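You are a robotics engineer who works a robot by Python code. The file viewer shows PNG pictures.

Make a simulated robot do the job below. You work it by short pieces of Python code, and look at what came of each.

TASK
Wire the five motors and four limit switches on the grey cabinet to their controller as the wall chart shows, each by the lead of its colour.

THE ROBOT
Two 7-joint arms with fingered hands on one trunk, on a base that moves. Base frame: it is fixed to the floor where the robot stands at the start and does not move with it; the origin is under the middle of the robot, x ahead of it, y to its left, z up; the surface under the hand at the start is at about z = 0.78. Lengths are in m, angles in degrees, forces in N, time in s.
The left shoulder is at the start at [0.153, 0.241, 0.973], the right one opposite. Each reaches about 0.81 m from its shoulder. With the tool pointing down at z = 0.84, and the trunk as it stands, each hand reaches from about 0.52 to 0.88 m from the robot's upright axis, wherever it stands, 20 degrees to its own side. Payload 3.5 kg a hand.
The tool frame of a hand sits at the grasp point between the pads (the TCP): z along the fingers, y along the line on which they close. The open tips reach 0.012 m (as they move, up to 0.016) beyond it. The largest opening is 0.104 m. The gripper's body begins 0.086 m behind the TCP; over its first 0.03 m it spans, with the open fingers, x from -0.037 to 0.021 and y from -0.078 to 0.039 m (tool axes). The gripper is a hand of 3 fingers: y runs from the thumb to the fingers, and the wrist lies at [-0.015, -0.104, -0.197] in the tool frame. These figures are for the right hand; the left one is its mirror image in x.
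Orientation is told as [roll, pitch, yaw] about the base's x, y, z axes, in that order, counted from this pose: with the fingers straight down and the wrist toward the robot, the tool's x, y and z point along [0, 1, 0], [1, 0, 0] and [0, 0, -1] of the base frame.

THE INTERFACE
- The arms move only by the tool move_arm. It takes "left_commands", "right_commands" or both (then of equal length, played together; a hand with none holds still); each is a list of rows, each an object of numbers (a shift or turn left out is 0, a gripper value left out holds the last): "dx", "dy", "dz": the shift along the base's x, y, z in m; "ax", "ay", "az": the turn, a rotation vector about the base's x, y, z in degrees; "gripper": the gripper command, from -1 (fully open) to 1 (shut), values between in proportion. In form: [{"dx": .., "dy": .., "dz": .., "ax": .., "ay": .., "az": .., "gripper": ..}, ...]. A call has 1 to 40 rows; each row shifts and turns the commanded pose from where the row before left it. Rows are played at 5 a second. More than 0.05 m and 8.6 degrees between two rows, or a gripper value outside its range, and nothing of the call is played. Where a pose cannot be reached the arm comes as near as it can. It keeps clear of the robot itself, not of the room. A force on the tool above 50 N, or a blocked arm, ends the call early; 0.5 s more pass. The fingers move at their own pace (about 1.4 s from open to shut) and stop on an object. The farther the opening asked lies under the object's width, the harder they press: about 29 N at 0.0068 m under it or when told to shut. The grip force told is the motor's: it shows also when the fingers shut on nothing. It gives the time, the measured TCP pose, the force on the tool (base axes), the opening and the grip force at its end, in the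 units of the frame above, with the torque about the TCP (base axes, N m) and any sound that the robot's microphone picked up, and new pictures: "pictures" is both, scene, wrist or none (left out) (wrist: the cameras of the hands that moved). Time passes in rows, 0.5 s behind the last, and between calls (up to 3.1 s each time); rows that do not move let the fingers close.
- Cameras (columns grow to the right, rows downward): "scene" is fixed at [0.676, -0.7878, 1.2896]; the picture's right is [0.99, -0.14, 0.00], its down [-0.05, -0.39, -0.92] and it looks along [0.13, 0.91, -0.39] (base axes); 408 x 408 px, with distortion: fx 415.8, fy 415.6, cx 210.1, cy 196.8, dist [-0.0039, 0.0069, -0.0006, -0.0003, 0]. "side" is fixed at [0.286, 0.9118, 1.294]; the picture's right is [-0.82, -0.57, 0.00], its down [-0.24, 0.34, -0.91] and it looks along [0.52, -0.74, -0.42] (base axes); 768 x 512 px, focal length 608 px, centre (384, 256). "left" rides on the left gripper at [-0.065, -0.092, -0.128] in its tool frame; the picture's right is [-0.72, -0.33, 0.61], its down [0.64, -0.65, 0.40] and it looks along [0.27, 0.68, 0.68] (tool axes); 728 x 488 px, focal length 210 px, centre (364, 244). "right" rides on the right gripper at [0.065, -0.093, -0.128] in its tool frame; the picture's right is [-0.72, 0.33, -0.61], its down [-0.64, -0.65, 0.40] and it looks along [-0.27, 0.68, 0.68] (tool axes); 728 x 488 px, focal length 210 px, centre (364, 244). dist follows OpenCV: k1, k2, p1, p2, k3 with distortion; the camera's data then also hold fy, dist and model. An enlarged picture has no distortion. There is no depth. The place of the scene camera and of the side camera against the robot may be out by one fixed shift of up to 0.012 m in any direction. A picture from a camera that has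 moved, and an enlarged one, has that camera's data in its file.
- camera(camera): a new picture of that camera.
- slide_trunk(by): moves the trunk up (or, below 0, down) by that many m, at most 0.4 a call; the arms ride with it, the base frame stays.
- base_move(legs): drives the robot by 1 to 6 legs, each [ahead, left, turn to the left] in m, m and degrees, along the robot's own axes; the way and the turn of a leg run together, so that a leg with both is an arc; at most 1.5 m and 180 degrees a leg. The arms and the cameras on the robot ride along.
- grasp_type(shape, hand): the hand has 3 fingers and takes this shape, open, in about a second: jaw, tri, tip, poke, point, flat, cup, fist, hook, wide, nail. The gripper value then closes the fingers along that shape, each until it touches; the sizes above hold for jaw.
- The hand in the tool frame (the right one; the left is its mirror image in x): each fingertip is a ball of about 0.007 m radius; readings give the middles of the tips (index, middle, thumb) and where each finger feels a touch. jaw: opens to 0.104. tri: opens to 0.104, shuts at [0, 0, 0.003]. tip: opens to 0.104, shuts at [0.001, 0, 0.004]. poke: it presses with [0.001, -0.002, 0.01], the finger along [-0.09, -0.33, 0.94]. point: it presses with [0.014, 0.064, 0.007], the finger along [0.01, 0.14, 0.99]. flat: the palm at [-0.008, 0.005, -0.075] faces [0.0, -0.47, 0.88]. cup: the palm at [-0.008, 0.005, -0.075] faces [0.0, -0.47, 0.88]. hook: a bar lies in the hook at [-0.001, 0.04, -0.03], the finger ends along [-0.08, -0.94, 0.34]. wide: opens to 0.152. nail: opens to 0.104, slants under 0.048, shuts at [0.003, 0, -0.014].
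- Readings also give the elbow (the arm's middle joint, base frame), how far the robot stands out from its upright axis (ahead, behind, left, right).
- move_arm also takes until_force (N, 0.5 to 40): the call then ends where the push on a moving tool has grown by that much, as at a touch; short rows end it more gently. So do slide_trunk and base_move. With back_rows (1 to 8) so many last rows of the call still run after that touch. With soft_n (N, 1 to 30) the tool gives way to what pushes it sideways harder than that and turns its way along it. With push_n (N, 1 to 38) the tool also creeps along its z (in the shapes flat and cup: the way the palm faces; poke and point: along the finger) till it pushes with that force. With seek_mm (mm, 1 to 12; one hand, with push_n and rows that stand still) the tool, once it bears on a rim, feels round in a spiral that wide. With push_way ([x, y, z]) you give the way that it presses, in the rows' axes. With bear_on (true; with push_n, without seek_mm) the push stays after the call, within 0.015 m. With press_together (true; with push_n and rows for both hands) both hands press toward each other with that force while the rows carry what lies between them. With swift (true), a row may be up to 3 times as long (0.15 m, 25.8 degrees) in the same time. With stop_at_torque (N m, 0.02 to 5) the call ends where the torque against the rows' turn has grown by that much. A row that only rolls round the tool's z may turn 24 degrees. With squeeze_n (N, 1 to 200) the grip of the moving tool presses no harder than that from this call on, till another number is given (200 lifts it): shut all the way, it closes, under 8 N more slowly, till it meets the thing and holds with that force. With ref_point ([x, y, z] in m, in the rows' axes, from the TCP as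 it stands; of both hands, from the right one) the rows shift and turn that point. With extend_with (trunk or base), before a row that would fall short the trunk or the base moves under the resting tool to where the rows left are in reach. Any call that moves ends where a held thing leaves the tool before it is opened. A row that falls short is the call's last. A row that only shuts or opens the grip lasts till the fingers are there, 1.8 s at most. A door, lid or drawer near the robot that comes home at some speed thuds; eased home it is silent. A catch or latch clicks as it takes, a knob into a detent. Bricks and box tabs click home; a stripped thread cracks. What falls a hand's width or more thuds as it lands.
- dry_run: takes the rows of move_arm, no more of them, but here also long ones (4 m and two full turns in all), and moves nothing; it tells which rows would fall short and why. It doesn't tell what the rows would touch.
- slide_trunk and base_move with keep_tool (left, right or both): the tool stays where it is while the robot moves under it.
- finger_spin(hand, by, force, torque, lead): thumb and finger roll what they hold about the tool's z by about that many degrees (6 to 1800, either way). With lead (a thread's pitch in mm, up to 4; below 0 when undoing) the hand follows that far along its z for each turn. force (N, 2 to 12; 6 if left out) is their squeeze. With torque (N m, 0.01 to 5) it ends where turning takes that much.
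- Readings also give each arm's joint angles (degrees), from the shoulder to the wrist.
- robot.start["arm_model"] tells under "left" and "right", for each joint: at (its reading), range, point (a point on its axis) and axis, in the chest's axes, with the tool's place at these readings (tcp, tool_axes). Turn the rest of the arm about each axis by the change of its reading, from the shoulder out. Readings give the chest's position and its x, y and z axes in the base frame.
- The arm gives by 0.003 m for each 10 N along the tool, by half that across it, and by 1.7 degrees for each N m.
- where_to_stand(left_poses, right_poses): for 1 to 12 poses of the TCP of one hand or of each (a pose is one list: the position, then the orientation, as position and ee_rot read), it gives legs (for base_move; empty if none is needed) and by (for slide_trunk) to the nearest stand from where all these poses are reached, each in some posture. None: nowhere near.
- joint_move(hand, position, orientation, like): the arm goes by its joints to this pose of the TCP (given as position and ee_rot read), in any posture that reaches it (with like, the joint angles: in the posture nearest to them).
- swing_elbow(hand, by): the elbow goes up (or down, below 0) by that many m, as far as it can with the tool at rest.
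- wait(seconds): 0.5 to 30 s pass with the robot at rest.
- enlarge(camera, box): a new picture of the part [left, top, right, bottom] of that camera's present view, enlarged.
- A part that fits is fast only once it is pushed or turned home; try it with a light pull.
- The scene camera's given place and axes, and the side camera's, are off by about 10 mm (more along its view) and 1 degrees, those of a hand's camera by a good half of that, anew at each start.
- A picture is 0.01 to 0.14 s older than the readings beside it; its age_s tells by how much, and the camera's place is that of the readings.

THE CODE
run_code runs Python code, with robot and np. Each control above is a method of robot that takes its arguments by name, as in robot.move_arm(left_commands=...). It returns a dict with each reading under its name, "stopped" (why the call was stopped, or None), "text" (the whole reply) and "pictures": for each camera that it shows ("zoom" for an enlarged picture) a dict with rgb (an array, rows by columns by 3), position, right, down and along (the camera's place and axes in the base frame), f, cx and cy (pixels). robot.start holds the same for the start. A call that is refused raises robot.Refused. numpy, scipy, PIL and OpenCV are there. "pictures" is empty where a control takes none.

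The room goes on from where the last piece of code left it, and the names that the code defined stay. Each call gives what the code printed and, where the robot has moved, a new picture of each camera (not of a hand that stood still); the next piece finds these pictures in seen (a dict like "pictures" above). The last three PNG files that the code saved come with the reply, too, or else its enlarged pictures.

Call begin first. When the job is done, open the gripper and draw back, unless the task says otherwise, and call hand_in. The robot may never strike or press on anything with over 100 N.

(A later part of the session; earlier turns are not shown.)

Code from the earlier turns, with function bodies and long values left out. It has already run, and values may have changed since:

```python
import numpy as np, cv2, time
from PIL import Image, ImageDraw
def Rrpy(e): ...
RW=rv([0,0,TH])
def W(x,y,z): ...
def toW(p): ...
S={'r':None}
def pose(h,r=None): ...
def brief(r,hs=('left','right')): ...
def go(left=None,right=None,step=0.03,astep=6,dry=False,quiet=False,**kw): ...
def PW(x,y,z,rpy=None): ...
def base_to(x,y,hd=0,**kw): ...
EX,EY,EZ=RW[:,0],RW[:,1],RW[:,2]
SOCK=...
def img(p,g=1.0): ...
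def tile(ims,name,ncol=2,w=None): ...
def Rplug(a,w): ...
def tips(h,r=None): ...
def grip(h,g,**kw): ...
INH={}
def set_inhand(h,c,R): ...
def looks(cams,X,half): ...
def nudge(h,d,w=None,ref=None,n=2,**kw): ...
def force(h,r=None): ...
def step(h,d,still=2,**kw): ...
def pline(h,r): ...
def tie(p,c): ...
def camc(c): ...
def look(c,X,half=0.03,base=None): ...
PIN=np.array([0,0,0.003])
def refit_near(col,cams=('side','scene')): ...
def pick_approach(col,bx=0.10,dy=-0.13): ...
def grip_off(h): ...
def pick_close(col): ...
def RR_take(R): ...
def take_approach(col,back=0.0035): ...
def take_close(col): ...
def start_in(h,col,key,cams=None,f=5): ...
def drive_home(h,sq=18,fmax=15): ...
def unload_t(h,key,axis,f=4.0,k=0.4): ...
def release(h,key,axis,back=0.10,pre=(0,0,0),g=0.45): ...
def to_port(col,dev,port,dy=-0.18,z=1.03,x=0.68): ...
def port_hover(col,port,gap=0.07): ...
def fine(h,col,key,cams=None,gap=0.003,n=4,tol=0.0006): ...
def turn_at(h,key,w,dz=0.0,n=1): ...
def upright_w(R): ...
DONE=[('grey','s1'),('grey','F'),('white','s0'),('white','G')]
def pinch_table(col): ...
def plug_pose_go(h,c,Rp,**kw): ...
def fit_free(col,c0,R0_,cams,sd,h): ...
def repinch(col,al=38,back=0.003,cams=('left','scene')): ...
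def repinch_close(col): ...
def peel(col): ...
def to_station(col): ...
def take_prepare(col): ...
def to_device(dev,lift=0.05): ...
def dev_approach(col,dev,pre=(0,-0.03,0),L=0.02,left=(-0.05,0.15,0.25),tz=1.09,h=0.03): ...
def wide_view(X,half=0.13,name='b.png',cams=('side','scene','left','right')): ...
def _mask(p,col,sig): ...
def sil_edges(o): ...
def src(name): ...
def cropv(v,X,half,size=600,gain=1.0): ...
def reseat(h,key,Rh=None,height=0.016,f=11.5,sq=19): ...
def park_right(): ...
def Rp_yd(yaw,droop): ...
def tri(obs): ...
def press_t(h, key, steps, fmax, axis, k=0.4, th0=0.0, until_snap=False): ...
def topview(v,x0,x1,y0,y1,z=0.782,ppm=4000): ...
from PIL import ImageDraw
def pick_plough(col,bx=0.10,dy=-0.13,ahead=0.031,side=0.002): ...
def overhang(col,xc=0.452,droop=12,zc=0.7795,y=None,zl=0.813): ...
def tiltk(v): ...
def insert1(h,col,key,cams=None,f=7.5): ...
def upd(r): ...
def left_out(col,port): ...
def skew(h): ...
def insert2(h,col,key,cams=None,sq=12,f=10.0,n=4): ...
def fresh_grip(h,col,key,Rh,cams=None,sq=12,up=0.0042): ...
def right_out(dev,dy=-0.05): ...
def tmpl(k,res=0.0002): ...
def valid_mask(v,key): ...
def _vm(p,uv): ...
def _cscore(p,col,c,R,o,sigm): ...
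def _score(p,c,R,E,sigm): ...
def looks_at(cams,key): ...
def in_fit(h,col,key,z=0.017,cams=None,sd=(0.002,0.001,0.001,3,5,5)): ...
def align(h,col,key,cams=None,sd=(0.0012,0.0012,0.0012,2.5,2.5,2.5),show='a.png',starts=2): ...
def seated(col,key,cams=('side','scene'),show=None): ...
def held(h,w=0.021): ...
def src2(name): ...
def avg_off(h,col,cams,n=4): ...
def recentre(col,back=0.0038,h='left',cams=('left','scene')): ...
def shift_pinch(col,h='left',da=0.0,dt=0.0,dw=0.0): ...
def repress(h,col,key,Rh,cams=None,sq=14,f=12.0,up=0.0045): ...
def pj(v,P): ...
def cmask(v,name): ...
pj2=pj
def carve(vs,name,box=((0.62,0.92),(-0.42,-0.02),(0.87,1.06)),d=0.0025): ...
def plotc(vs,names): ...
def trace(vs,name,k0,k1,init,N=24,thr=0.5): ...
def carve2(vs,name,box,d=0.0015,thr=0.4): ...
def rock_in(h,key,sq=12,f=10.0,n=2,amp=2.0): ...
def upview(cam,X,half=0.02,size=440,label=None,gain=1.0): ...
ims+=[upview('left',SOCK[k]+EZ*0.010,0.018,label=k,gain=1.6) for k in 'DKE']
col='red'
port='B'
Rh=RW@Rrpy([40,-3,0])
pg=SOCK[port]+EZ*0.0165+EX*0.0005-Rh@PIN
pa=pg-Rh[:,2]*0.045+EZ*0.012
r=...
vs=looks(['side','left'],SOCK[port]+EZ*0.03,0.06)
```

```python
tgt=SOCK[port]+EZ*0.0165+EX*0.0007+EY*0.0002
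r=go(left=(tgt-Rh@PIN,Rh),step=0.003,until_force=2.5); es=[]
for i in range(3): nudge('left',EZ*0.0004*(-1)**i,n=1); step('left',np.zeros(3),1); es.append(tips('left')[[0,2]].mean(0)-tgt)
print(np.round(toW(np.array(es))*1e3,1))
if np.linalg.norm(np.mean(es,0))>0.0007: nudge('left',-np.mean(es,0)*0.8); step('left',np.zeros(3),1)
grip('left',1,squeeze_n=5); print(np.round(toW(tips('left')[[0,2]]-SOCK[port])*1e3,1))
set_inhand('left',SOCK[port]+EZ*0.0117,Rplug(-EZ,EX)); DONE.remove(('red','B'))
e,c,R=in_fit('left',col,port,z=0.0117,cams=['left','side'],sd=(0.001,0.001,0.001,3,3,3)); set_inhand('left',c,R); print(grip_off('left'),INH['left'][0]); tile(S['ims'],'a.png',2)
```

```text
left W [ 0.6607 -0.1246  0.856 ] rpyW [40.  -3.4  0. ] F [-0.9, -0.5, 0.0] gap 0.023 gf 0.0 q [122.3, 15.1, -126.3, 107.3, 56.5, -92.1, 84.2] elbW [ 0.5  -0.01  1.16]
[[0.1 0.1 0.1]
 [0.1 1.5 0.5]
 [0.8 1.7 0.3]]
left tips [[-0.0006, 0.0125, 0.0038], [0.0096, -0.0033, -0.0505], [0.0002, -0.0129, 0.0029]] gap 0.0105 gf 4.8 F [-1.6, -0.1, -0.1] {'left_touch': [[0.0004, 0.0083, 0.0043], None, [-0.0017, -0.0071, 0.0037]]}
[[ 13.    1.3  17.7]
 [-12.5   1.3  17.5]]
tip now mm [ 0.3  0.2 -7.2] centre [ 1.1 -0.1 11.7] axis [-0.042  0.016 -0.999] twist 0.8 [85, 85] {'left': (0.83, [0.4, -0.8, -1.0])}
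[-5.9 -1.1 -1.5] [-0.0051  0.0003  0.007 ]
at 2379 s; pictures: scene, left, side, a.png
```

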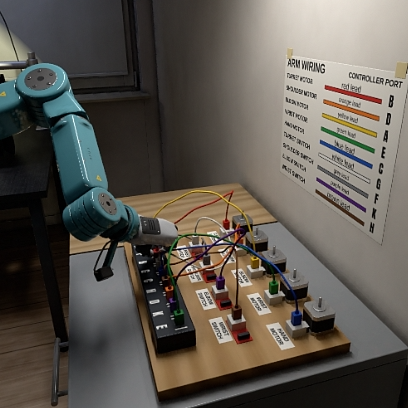

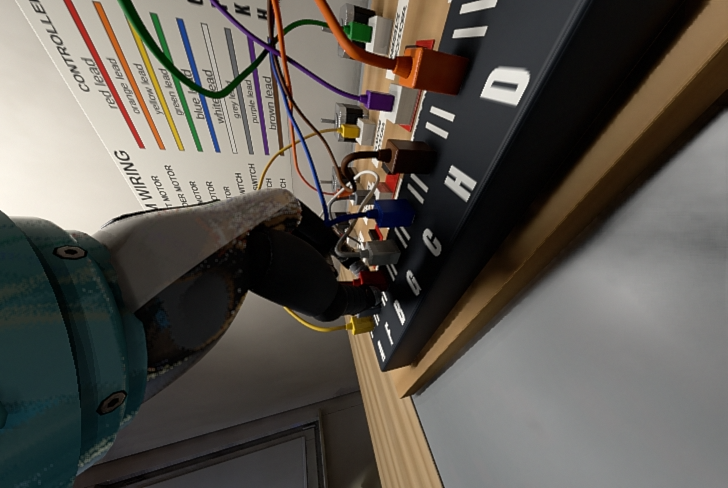

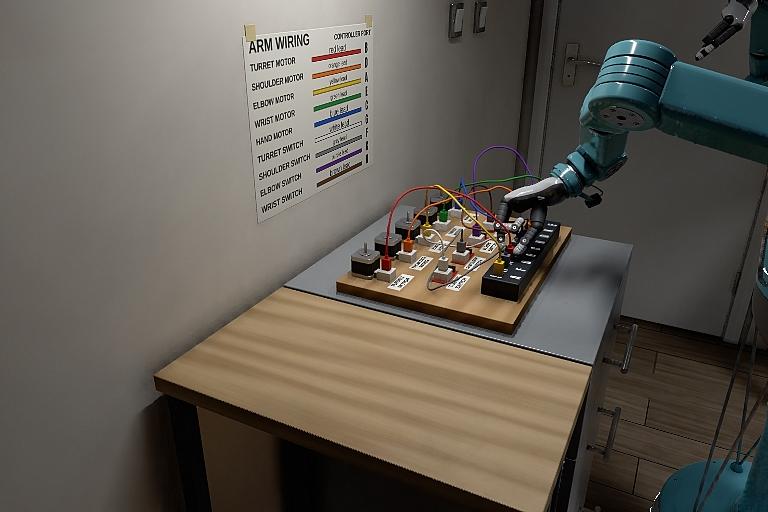

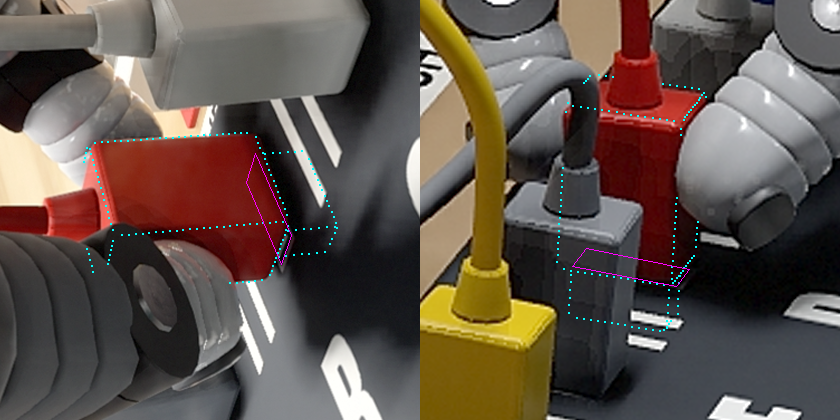

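```python
grip('left',0.62); nudge('left',-EY*0.0014-EZ*0.0005,n=1); step('left',np.zeros(3),2)
grip('left',1,squeeze_n=5); grip('left',1,squeeze_n=12); print(np.round(toW(tips('left')[[0,2]]-SOCK[port])*1e3,1))
S['lax'],S['lk']=tiltk(-EY*0.22-EX*0.1); S['th']=0; S['heard']=[]
press_t('left',port,[0.0015]*9,9.5,S['lax'],k=S['lk'])
e,c,R=in_fit('left',col,port,z=0.0113,cams=['left','side'],sd=(0.001,0.001,0.001,3,3,3)); print(S['heard'],np.round(toW(tips('left')[[0,2]]-SOCK[port])*1e3,1)); tile(S['ims'],'a.png',2)
```

```text
left tips [[-0.0006, 0.0174, 0.0042], [0.0078, -0.0044, -0.0479], [0.0008, -0.0177, 0.0027]] gap 0.0178 gf 0.0 F [-0.9, -0.2, -0.2] {}
left tips [[-0.0016, 0.0113, 0.0047], [0.0079, -0.0027, -0.0509], [0.0001, -0.0147, 0.0047]] gap 0.0069 gf 5.0 F [-1.0, 1.1, 0.8] {'left_touch': [[-0.0002, 0.0071, 0.0041], None, [-0.0011, -0.0078, 0.0048]]}
left tips [[-0.001, 0.0108, 0.0044], [0.0078, -0.0037, -0.0558], [-0.0001, -0.013, 0.0038]] gap 0.0053 gf 12.6 F [-0.7, 0.6, 0.8] {'left_touch': [[-0.0002, 0.007, 0.0037], None, [-0.0002, -0.0076, 0.0034]]}
[[ 12.5  -0.6  15.8]
 [-11.3  -0.3  15.5]]
  z 0.8556 F [-1.1 -0.   3.1] gf 12.0 gap 0.0052  
  z 0.8563 F [-1.7  0.7  6.3] gf 12.1 gap 0.0052  
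  z 0.8558 F [-1.7  1.2  8.5] gf 12.1 gap 0.0052  
  z 0.8551 F [-2.4  0.5 10.4] gf 11.6 gap 0.0052  
tip now mm [ 0.2  0.5 -7.2] centre [ 1.1 -0.4 11.6] axis [-0.046  0.045 -0.998] twist 1.2 [83, 83] {'left': (0.82, [-0.3, 0.1, -0.3])}
[] [[ 12.7  -1.8  14.6]
 [-12.4  -1.   15.6]]
at 2387 s; pictures: scene, left, side, a.png
```

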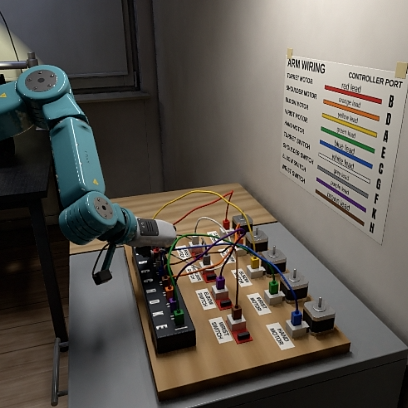

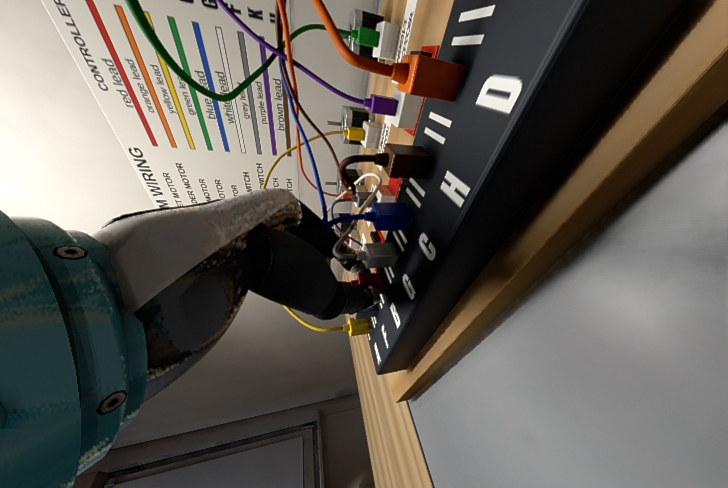

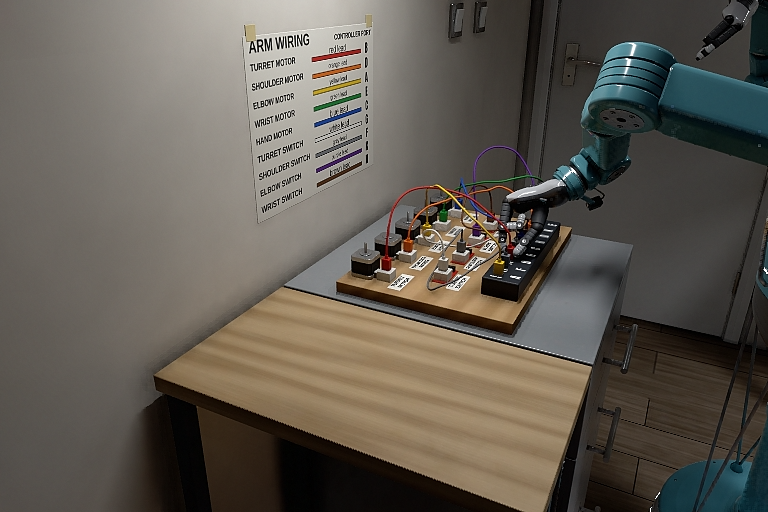

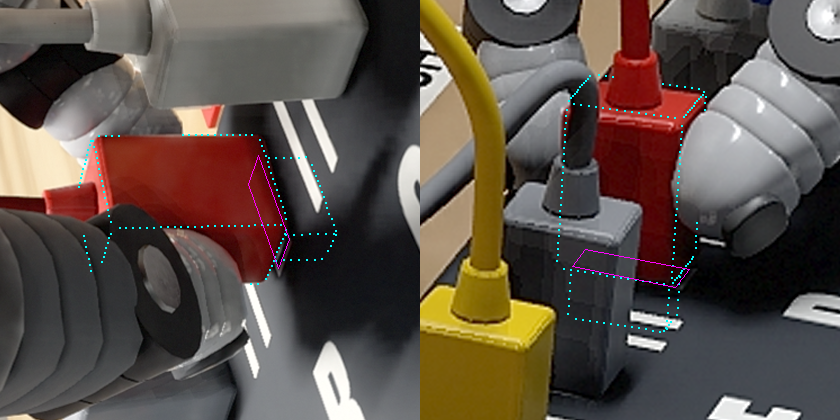

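```python
for i in range(3):
    F=toW(force('left')); print('F',np.round(F,1))
    nudge('left',-EX*0.0005,n=1); turn_at('left',port,-EY*1.3-EX*0.5,-0.0004 if force('left')[2]<9 else 0,1)
    e,c,R=in_fit('left',col,port,z=0.0113,cams=['left','side'],sd=(0.001,0.001,0.001,3,3,3))
    if abs(toW(R[:,0])[0])<0.012 or skew('left')>0.005: break
print(S['heard'],np.round(toW(tips('left')[[0,2]]-SOCK[port])*1e3,1),np.round(toW(force('left')),1)); tile(S['ims'],'a.png',2)
```

```text
F [-2.3  0.8 10.4]
  z 0.855 F [-1.3  0.4 10.7] gf 12.5 gap 0.0052  
tip now mm [ 0.1  0.1 -7.8] centre [ 0.5 -0.2 11.1] axis [-0.021  0.019 -1.   ] twist -1.8 [79, 79] {'left': (0.78, [-0.6, 0.3, -0.4])}
F [-1.2  0.6 10.7]
  z 0.8548 F [-1.5  0.5 10.9] gf 12.2 gap 0.0052  
tip now mm [-0.1 -0.1 -7.9] centre [ 0.1 -0.3 11. ] axis [-0.011  0.01  -1.   ] twist -0.9 [87, 86] {'left': (0.74, [-0.6, 0.3, -0.4])}
[] [[ 11.7  -1.6  14.8]
 [-12.9  -1.7  14.3]] [-1.4  0.7 10.9]
at 2389 s; pictures: scene, side, a.png
```

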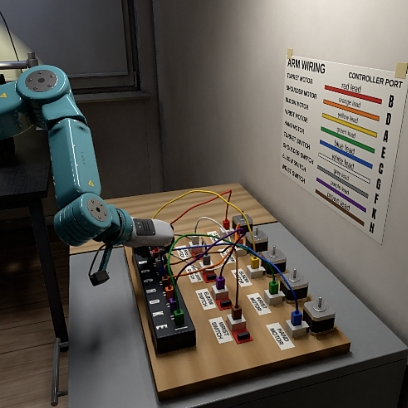

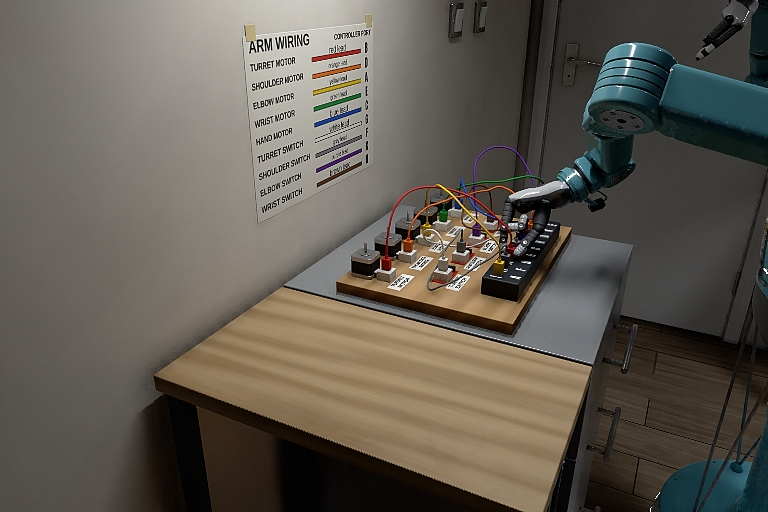

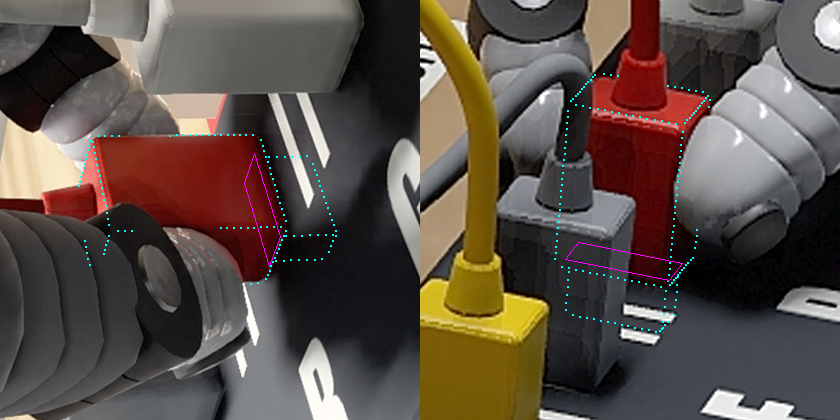

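```python
unload_t('left',port,S['lax'],f=5.0,k=0.15)
grip('left',1,squeeze_n=5); grip('left',0.6); nudge('left',EZ*0.012,n=3); DONE.append(('red','B'))
p,R=pose('left'); r=nudge('left',-R[:,2]*0.026+EZ*0.012,n=7,until_force=2.2)
if not r['stopped']: r=nudge('left',-EX*0.02+EZ*0.015,n=5,until_force=2.2)
if not r['stopped']: r=nudge('left',-EX*0.045+EZ*0.015,n=8,until_force=2.2)
if not r['stopped']:
    r=go(left=PW(0.55,-0.13,0.93,[45,0,0]),step=0.01,until_force=2.5)
    base_to(0.045,-0.25)
    r=go(left=PW(0.545,-0.03,0.86,[52,0,0]),step=0.012,astep=3,until_force=3)
    ims=[upview('left',SOCK[k]+EZ*0.010,0.018,label=k,gain=1.6) for k in 'AFBG']; tile([i for i in ims if i],'c1.png',4)
    seated('red','B')
```

```text
z 0.8558 F [-0.6  1.1  4.2] gf 12.6 gap 0.0052  
left tips [[-0.0004, 0.012, 0.0041], [0.0079, -0.002, -0.0592], [-0.0002, -0.0128, 0.0039]] gap 0.0062 gf 6.2 F [-0.9, 0.5, 3.9] {'left_touch': [[-0.0003, 0.0077, 0.0041], None, [-0.0011, -0.008, 0.0043]]}
left tips [[-0.0008, 0.0185, 0.0038], [0.0096, -0.0023, -0.049], [0.0007, -0.0198, 0.0027]] gap 0.0205 gf 0.1 F [-0.8, 0.3, -0.4] {}
left W [ 0.5496 -0.1314  0.9305] rpyW [44.8  0.1  0. ] F [0.5, 0.3, 0.1] gap 0.0204 gf 0.0 q [135.9, 12.4, -120.7, 127.2, 76.2, -102.6, 92.4] elbW [ 0.47 -0.03  1.24]
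base [ 0.0472 -0.2523 -0.3   ] None
left W [ 0.5452 -0.0309  0.8576] rpyW [51.8 -0.1  0.3] F [-0.7, -0.3, 0.7] gap 0.0204 gf 0.0 q [123.7, 13.2, -132.3, 118.4, 60.1, -101.3, 88.6] elbW [0.44 0.03 1.18]
seat red B centre-socket mm [ 0.24  0.25 10.9 ] proud -0.0 rot [1.5 0.1 0.2] score 104
at 2407 s; pictures: scene, right, left, side, c1.png
```

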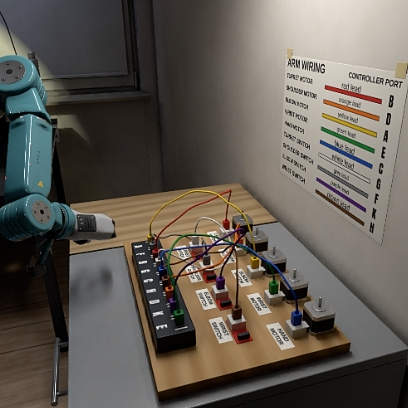

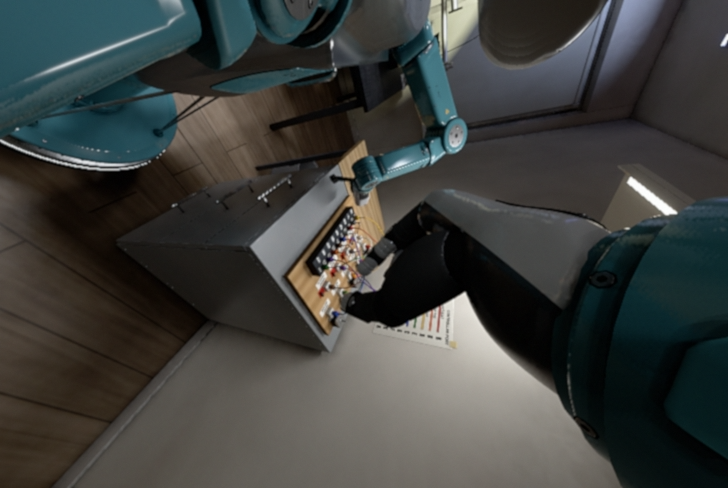

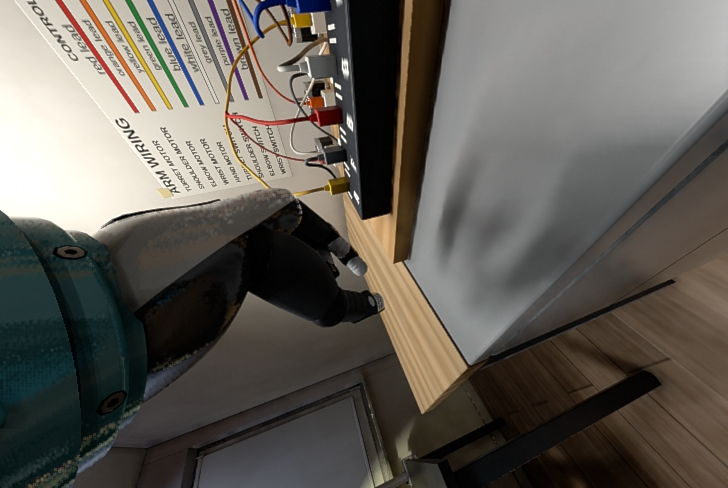

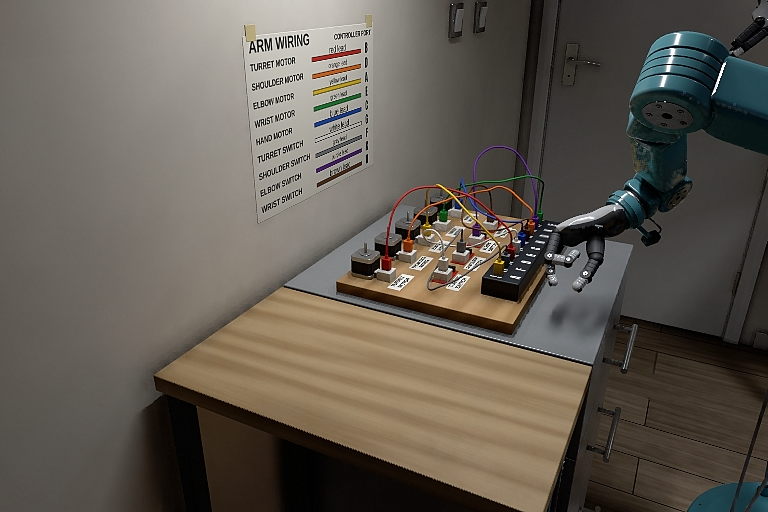

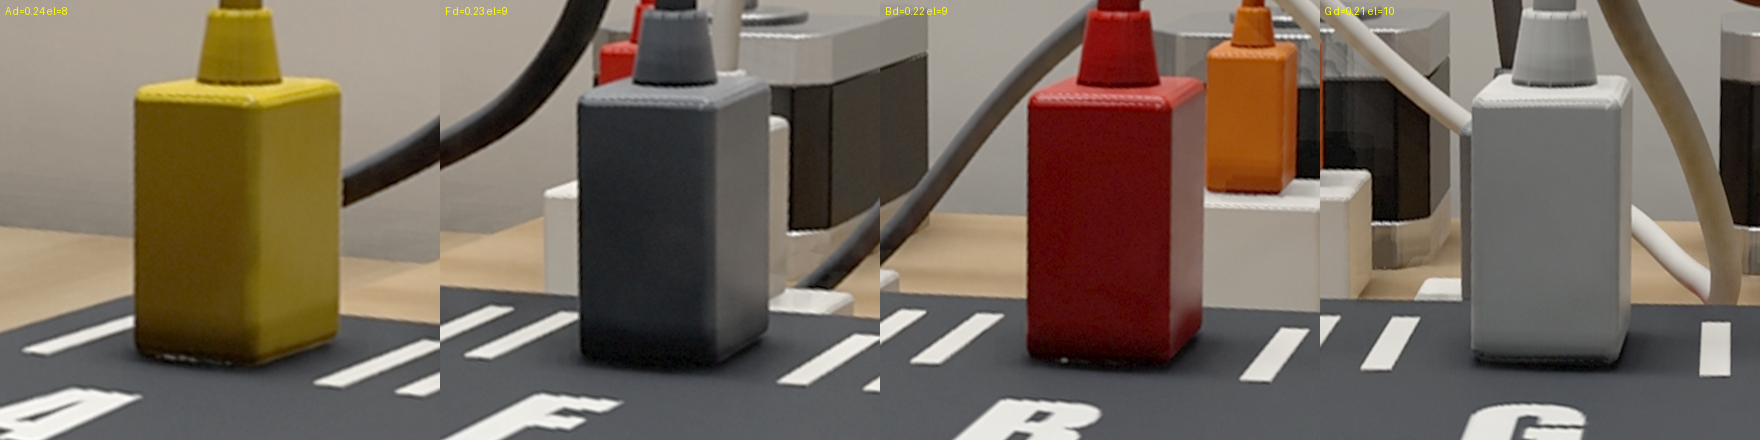

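```python
ims=[upview('left',SOCK[k]+EZ*0.008,0.018,label=k,gain=1.3) for k in ['m0','m1','m2','s0','s1']]; tile([i for i in ims if i],'c1.png',3)
for rpy in ([55,0,-90],[50,0,-110],[45,0,-120]):
    R=RW@Rrpy(rpy); print(rpy,'cam',np.round(toW(R@np.array([-0.065,-0.092,-0.128])),3),'look',np.round(toW(R@np.array([0.27,0.68,0.68])),2),'wrist',np.round(toW(R@np.array([0.015,-0.104,-0.197])),3))
```

```text
[55, 0, -90] cam [-0.142  0.092  0.02 ] look [ 0.71 -0.68 -0.17] wrist [-0.153  0.104  0.125]
[50, 0, -110] cam [-0.1    0.134  0.032] look [ 0.42 -0.88 -0.23] wrist [-0.097  0.146  0.138]
[45, 0, -120] cam [-0.072  0.148  0.045] look [ 0.24 -0.92 -0.29] wrist [-0.059  0.154  0.15 ]
at 2407 s; pictures: c1.png
```

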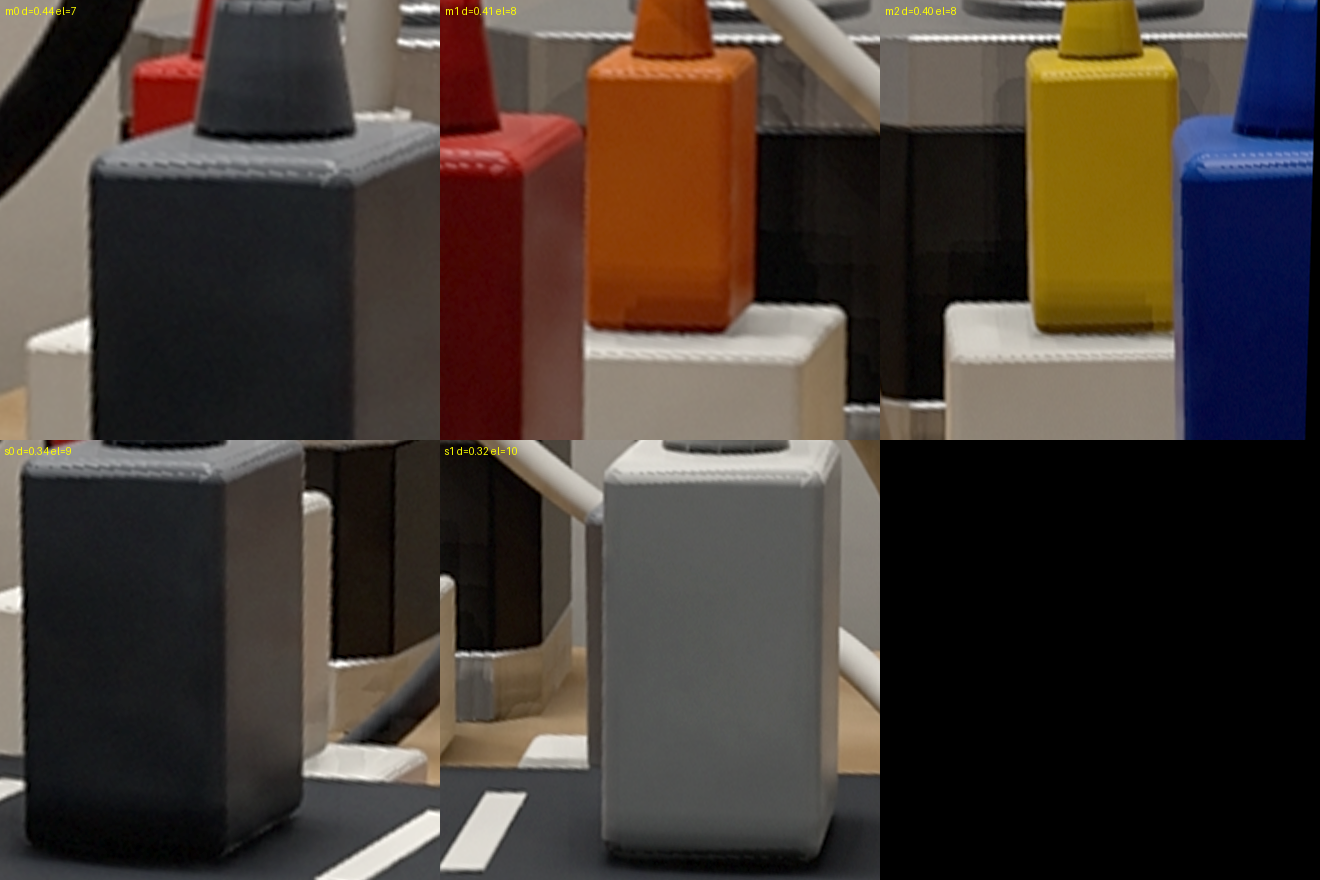

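```python
r=go(left=PW(0.53,0.0,1.08,[20,0,0]),step=0.02,astep=4,until_force=3)
base_to(0.12,0.04)
r=go(left=PW(0.68,0.24,1.05,[30,0,-60]),step=0.025,astep=5)
go(left=PW(0.86,0.11,0.85,[52,0,-90]),dry=True)
```

```text
left W [0.5286 0.0009 1.0801] rpyW [20.3  0.1 -0.3] F [-0.5, -0.1, 0.5] gap 0.0204 gf 0.0 q [153.7, 49.1, -109.5, 122.5, 85.7, -92.3, 60.0] elbW [0.3  0.2  1.25]
base [ 0.1226  0.0399 -0.6   ] None
left W [0.6796 0.2411 1.0515] rpyW [ 30.    0.  -59.9] F [-0.1, 0.5, 0.3] gap 0.0204 gf 0.0 q [138.6, 55.9, -105.1, 116.5, 85.4, -56.8, -2.9] elbW [0.39 0.51 1.2 ]
every row is in reach
left fingertips at the last pose, as now bent (base frame): [[0.841, 0.218, 0.846], [0.804, 0.233, 0.884], [0.835, 0.254, 0.847]]
at 2422 s; pictures: scene, right, left, side
```

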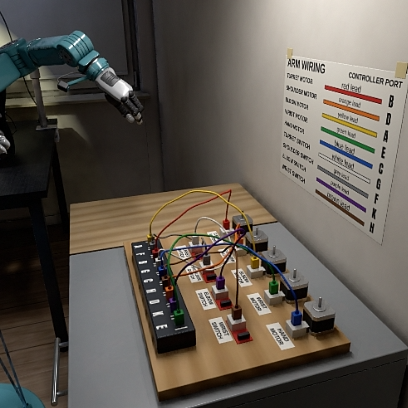

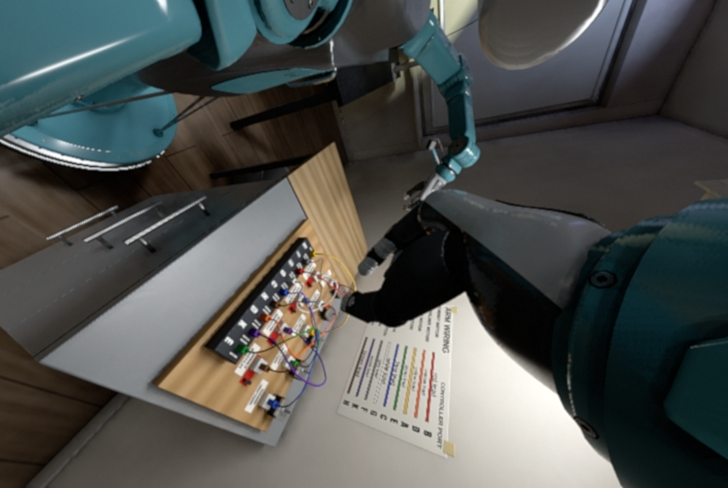

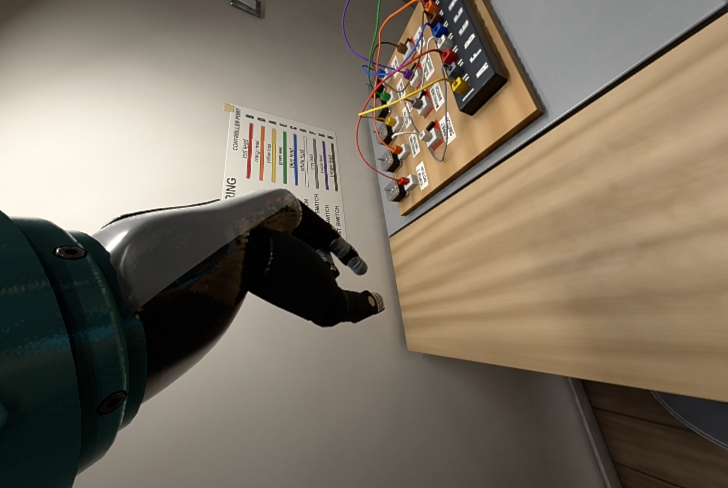

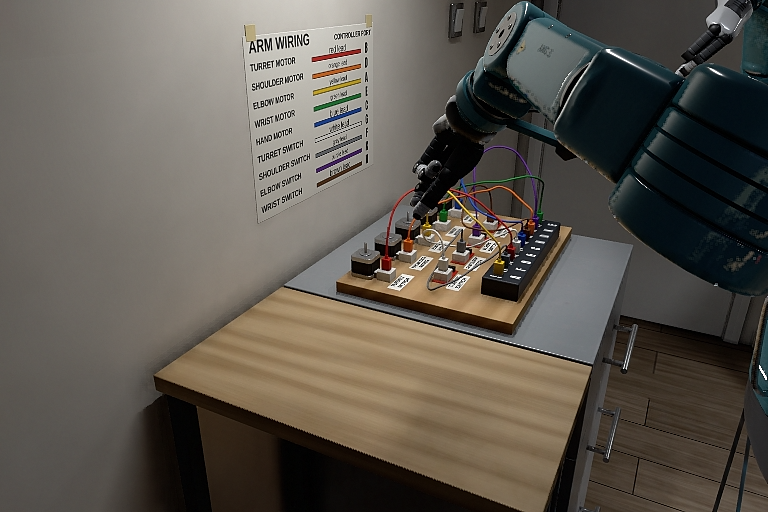

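```python
r=go(left=PW(0.84,0.14,0.93,[50,0,-90]),step=0.015,astep=4,until_force=3,quiet=True)
if not r['stopped']: r=go(left=PW(0.86,0.11,0.848,[52,0,-90]),step=0.008,until_force=2.5)
ims=[upview('left',SOCK[k]+EZ*0.008,0.018,label=k,gain=1.3) for k in ['m0','m1','m2','m3','s0','s1','s2','s3']]; tile([i for i in ims if i],'c1.png',4)
```

```text
left W [0.8596 0.1099 0.8492] rpyW [ 52.   -0.3 -90.1] F [-0.9, -0.4, -0.1] gap 0.0204 gf 0.0 q [103.3, 25.9, -111.6, 73.1, 80.6, -8.8, -47.6] elbW [0.51 0.38 1.08]
at 2436 s; pictures: scene, left, side, c1.png
```

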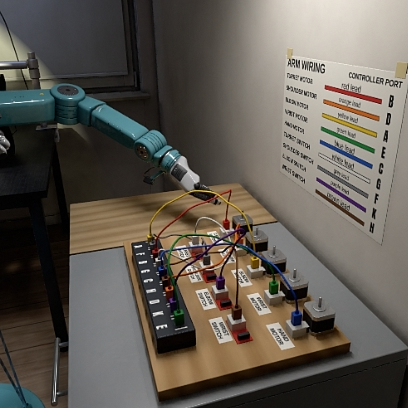

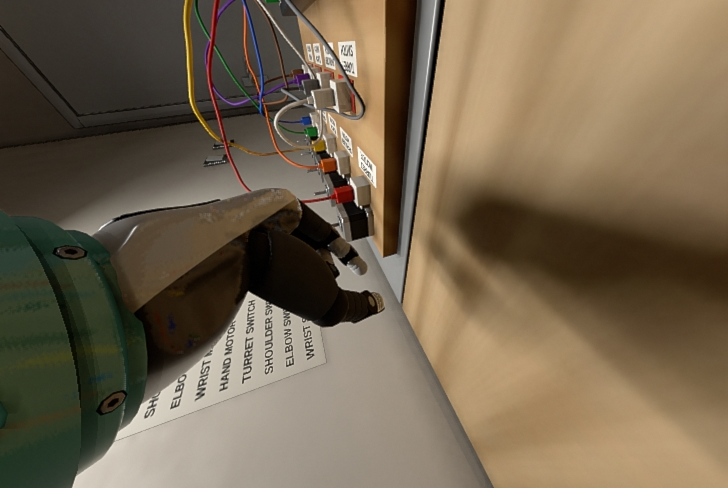

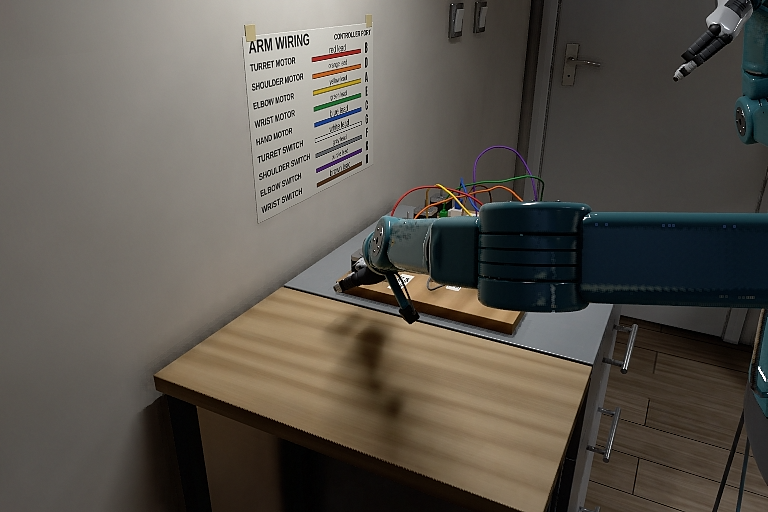

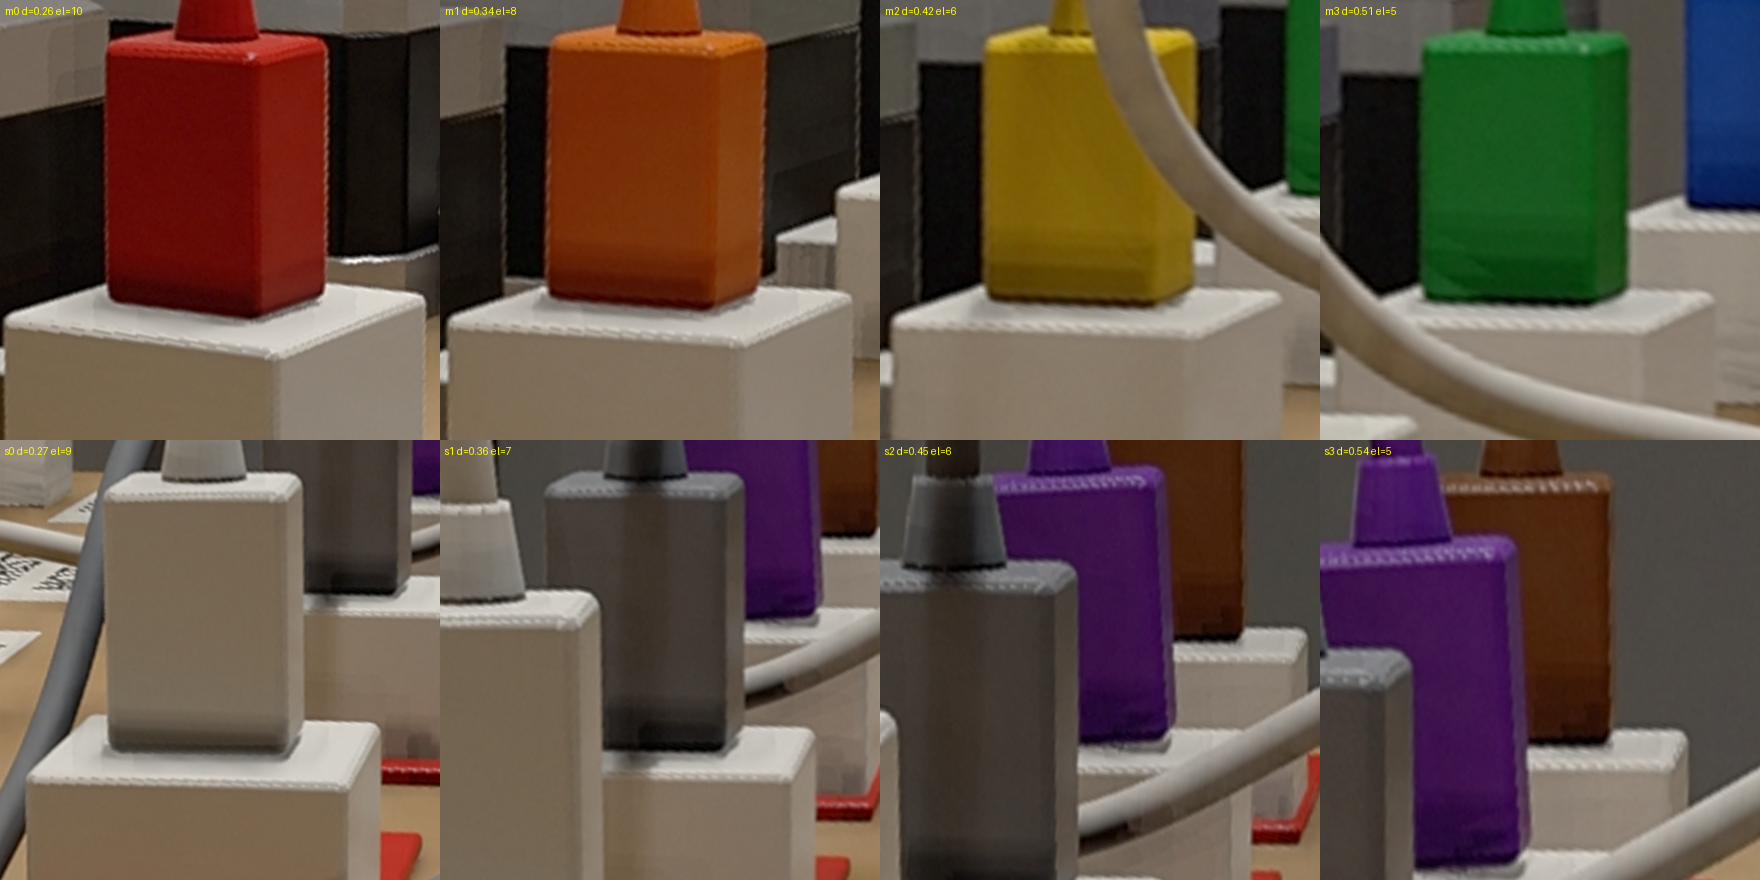

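```python
r=go(left=PW(0.80,0.17,0.98,[45,0,-85]),step=0.015,astep=4,until_force=3,quiet=True)
r=go(left=PW(0.62,0.30,1.12,[25,0,-45]),step=0.025,astep=5,quiet=True)
r=go(left=PW(0.50,0.32,1.15,[15,0,-30]),step=0.025,astep=5)
base_to(0.11,-0.40)
r=go(right=PW(0.72,-0.56,1.05,[-45,0,90]),step=0.025,astep=5)
go(right=PW(0.80,-0.50,0.85,[-52,0,90]),dry=True)
```

```text
left W [0.499  0.3222 1.1479] rpyW [ 14.9   0.  -30.1] F [-0.2, 0.1, 0.5] gap 0.0204 gf 0.2 q [153.6, 71.2, -80.3, 126.9, 108.5, -97.9, 26.3] elbW [0.31 0.55 1.18]
base [ 0.1069 -0.3908 -0.8   ] None
right W [ 0.7187 -0.5624  1.0512] rpyW [-45.   0.  90.] F [-1.0, 0.0, -0.5] gap 0.0227 gf 0.0 q [82.2, 39.6, -35.7, 104.8, 75.9, -76.7, -54.2] elbW [ 0.45 -0.81  1.02]
every row is in reach
right fingertips at the last pose, as now bent (base frame): [[0.866, -0.356, 0.847], [0.835, -0.383, 0.887], [0.872, -0.392, 0.849]]
at 2453 s; pictures: scene, right, left, side
```

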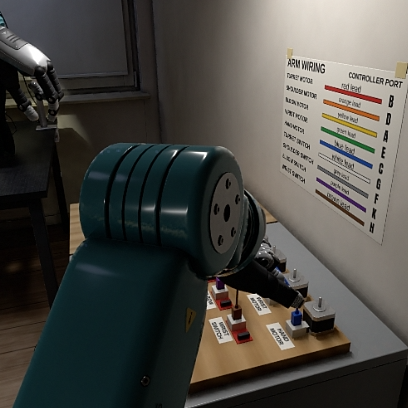

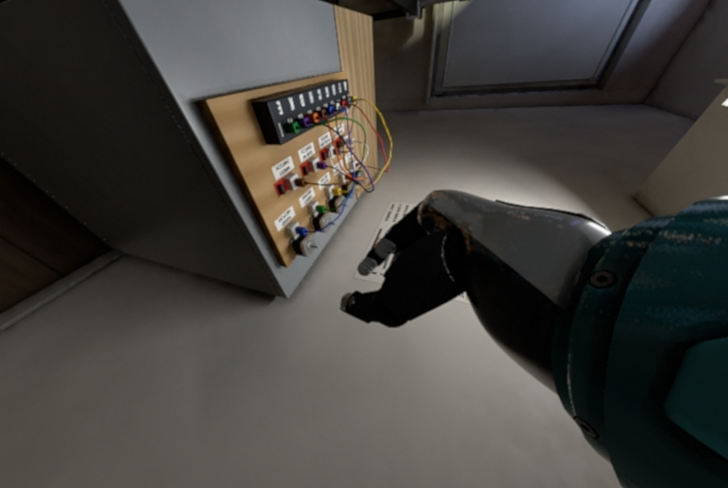

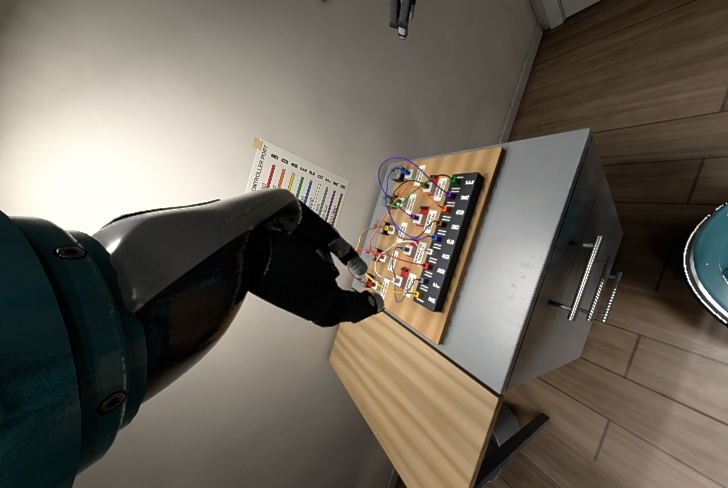

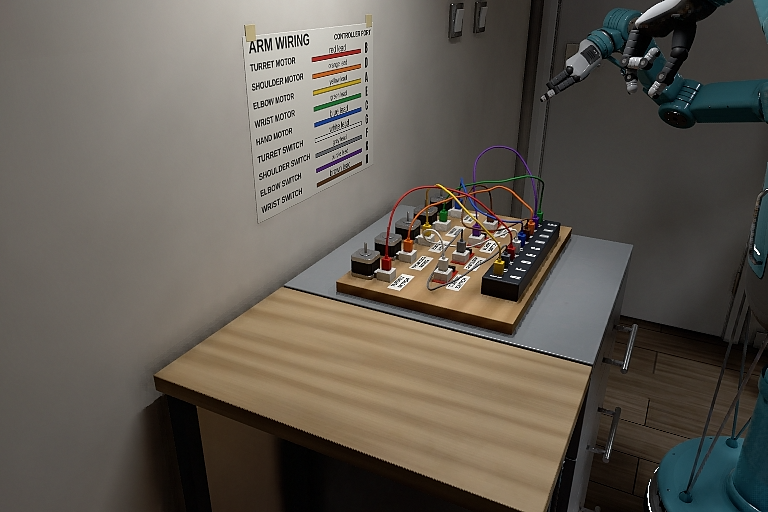

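```python
r=go(right=PW(0.80,-0.49,0.92,[-52,0,90]),step=0.015,astep=4,until_force=3,quiet=True)
if not r['stopped']: r=go(right=PW(0.815,-0.465,0.845,[-52,0,90]),step=0.008,until_force=2.5)
ims=[upview('right',SOCK[k]+EZ*0.008,0.018,label=k,gain=1.3) for k in ['s3','s2','s1','m4','m3','m2']]; tile([i for i in ims if i],'c1.png',3)
im=upview('right',W(0.75,-0.26,0.90),0.13,size=900,gain=1.3); im.save('c2.png')
```

```text
right W [ 0.816  -0.4658  0.8439] rpyW [-51.8  -0.3  90. ] F [0.4, -0.3, -0.1] gap 0.0227 gf 0.1 q [65.4, 22.0, -48.4, 81.5, 55.0, -44.4, -69.9] elbW [ 0.45 -0.73  0.92]
at 2464 s; pictures: scene, right, side, c1.png, c2.png
```

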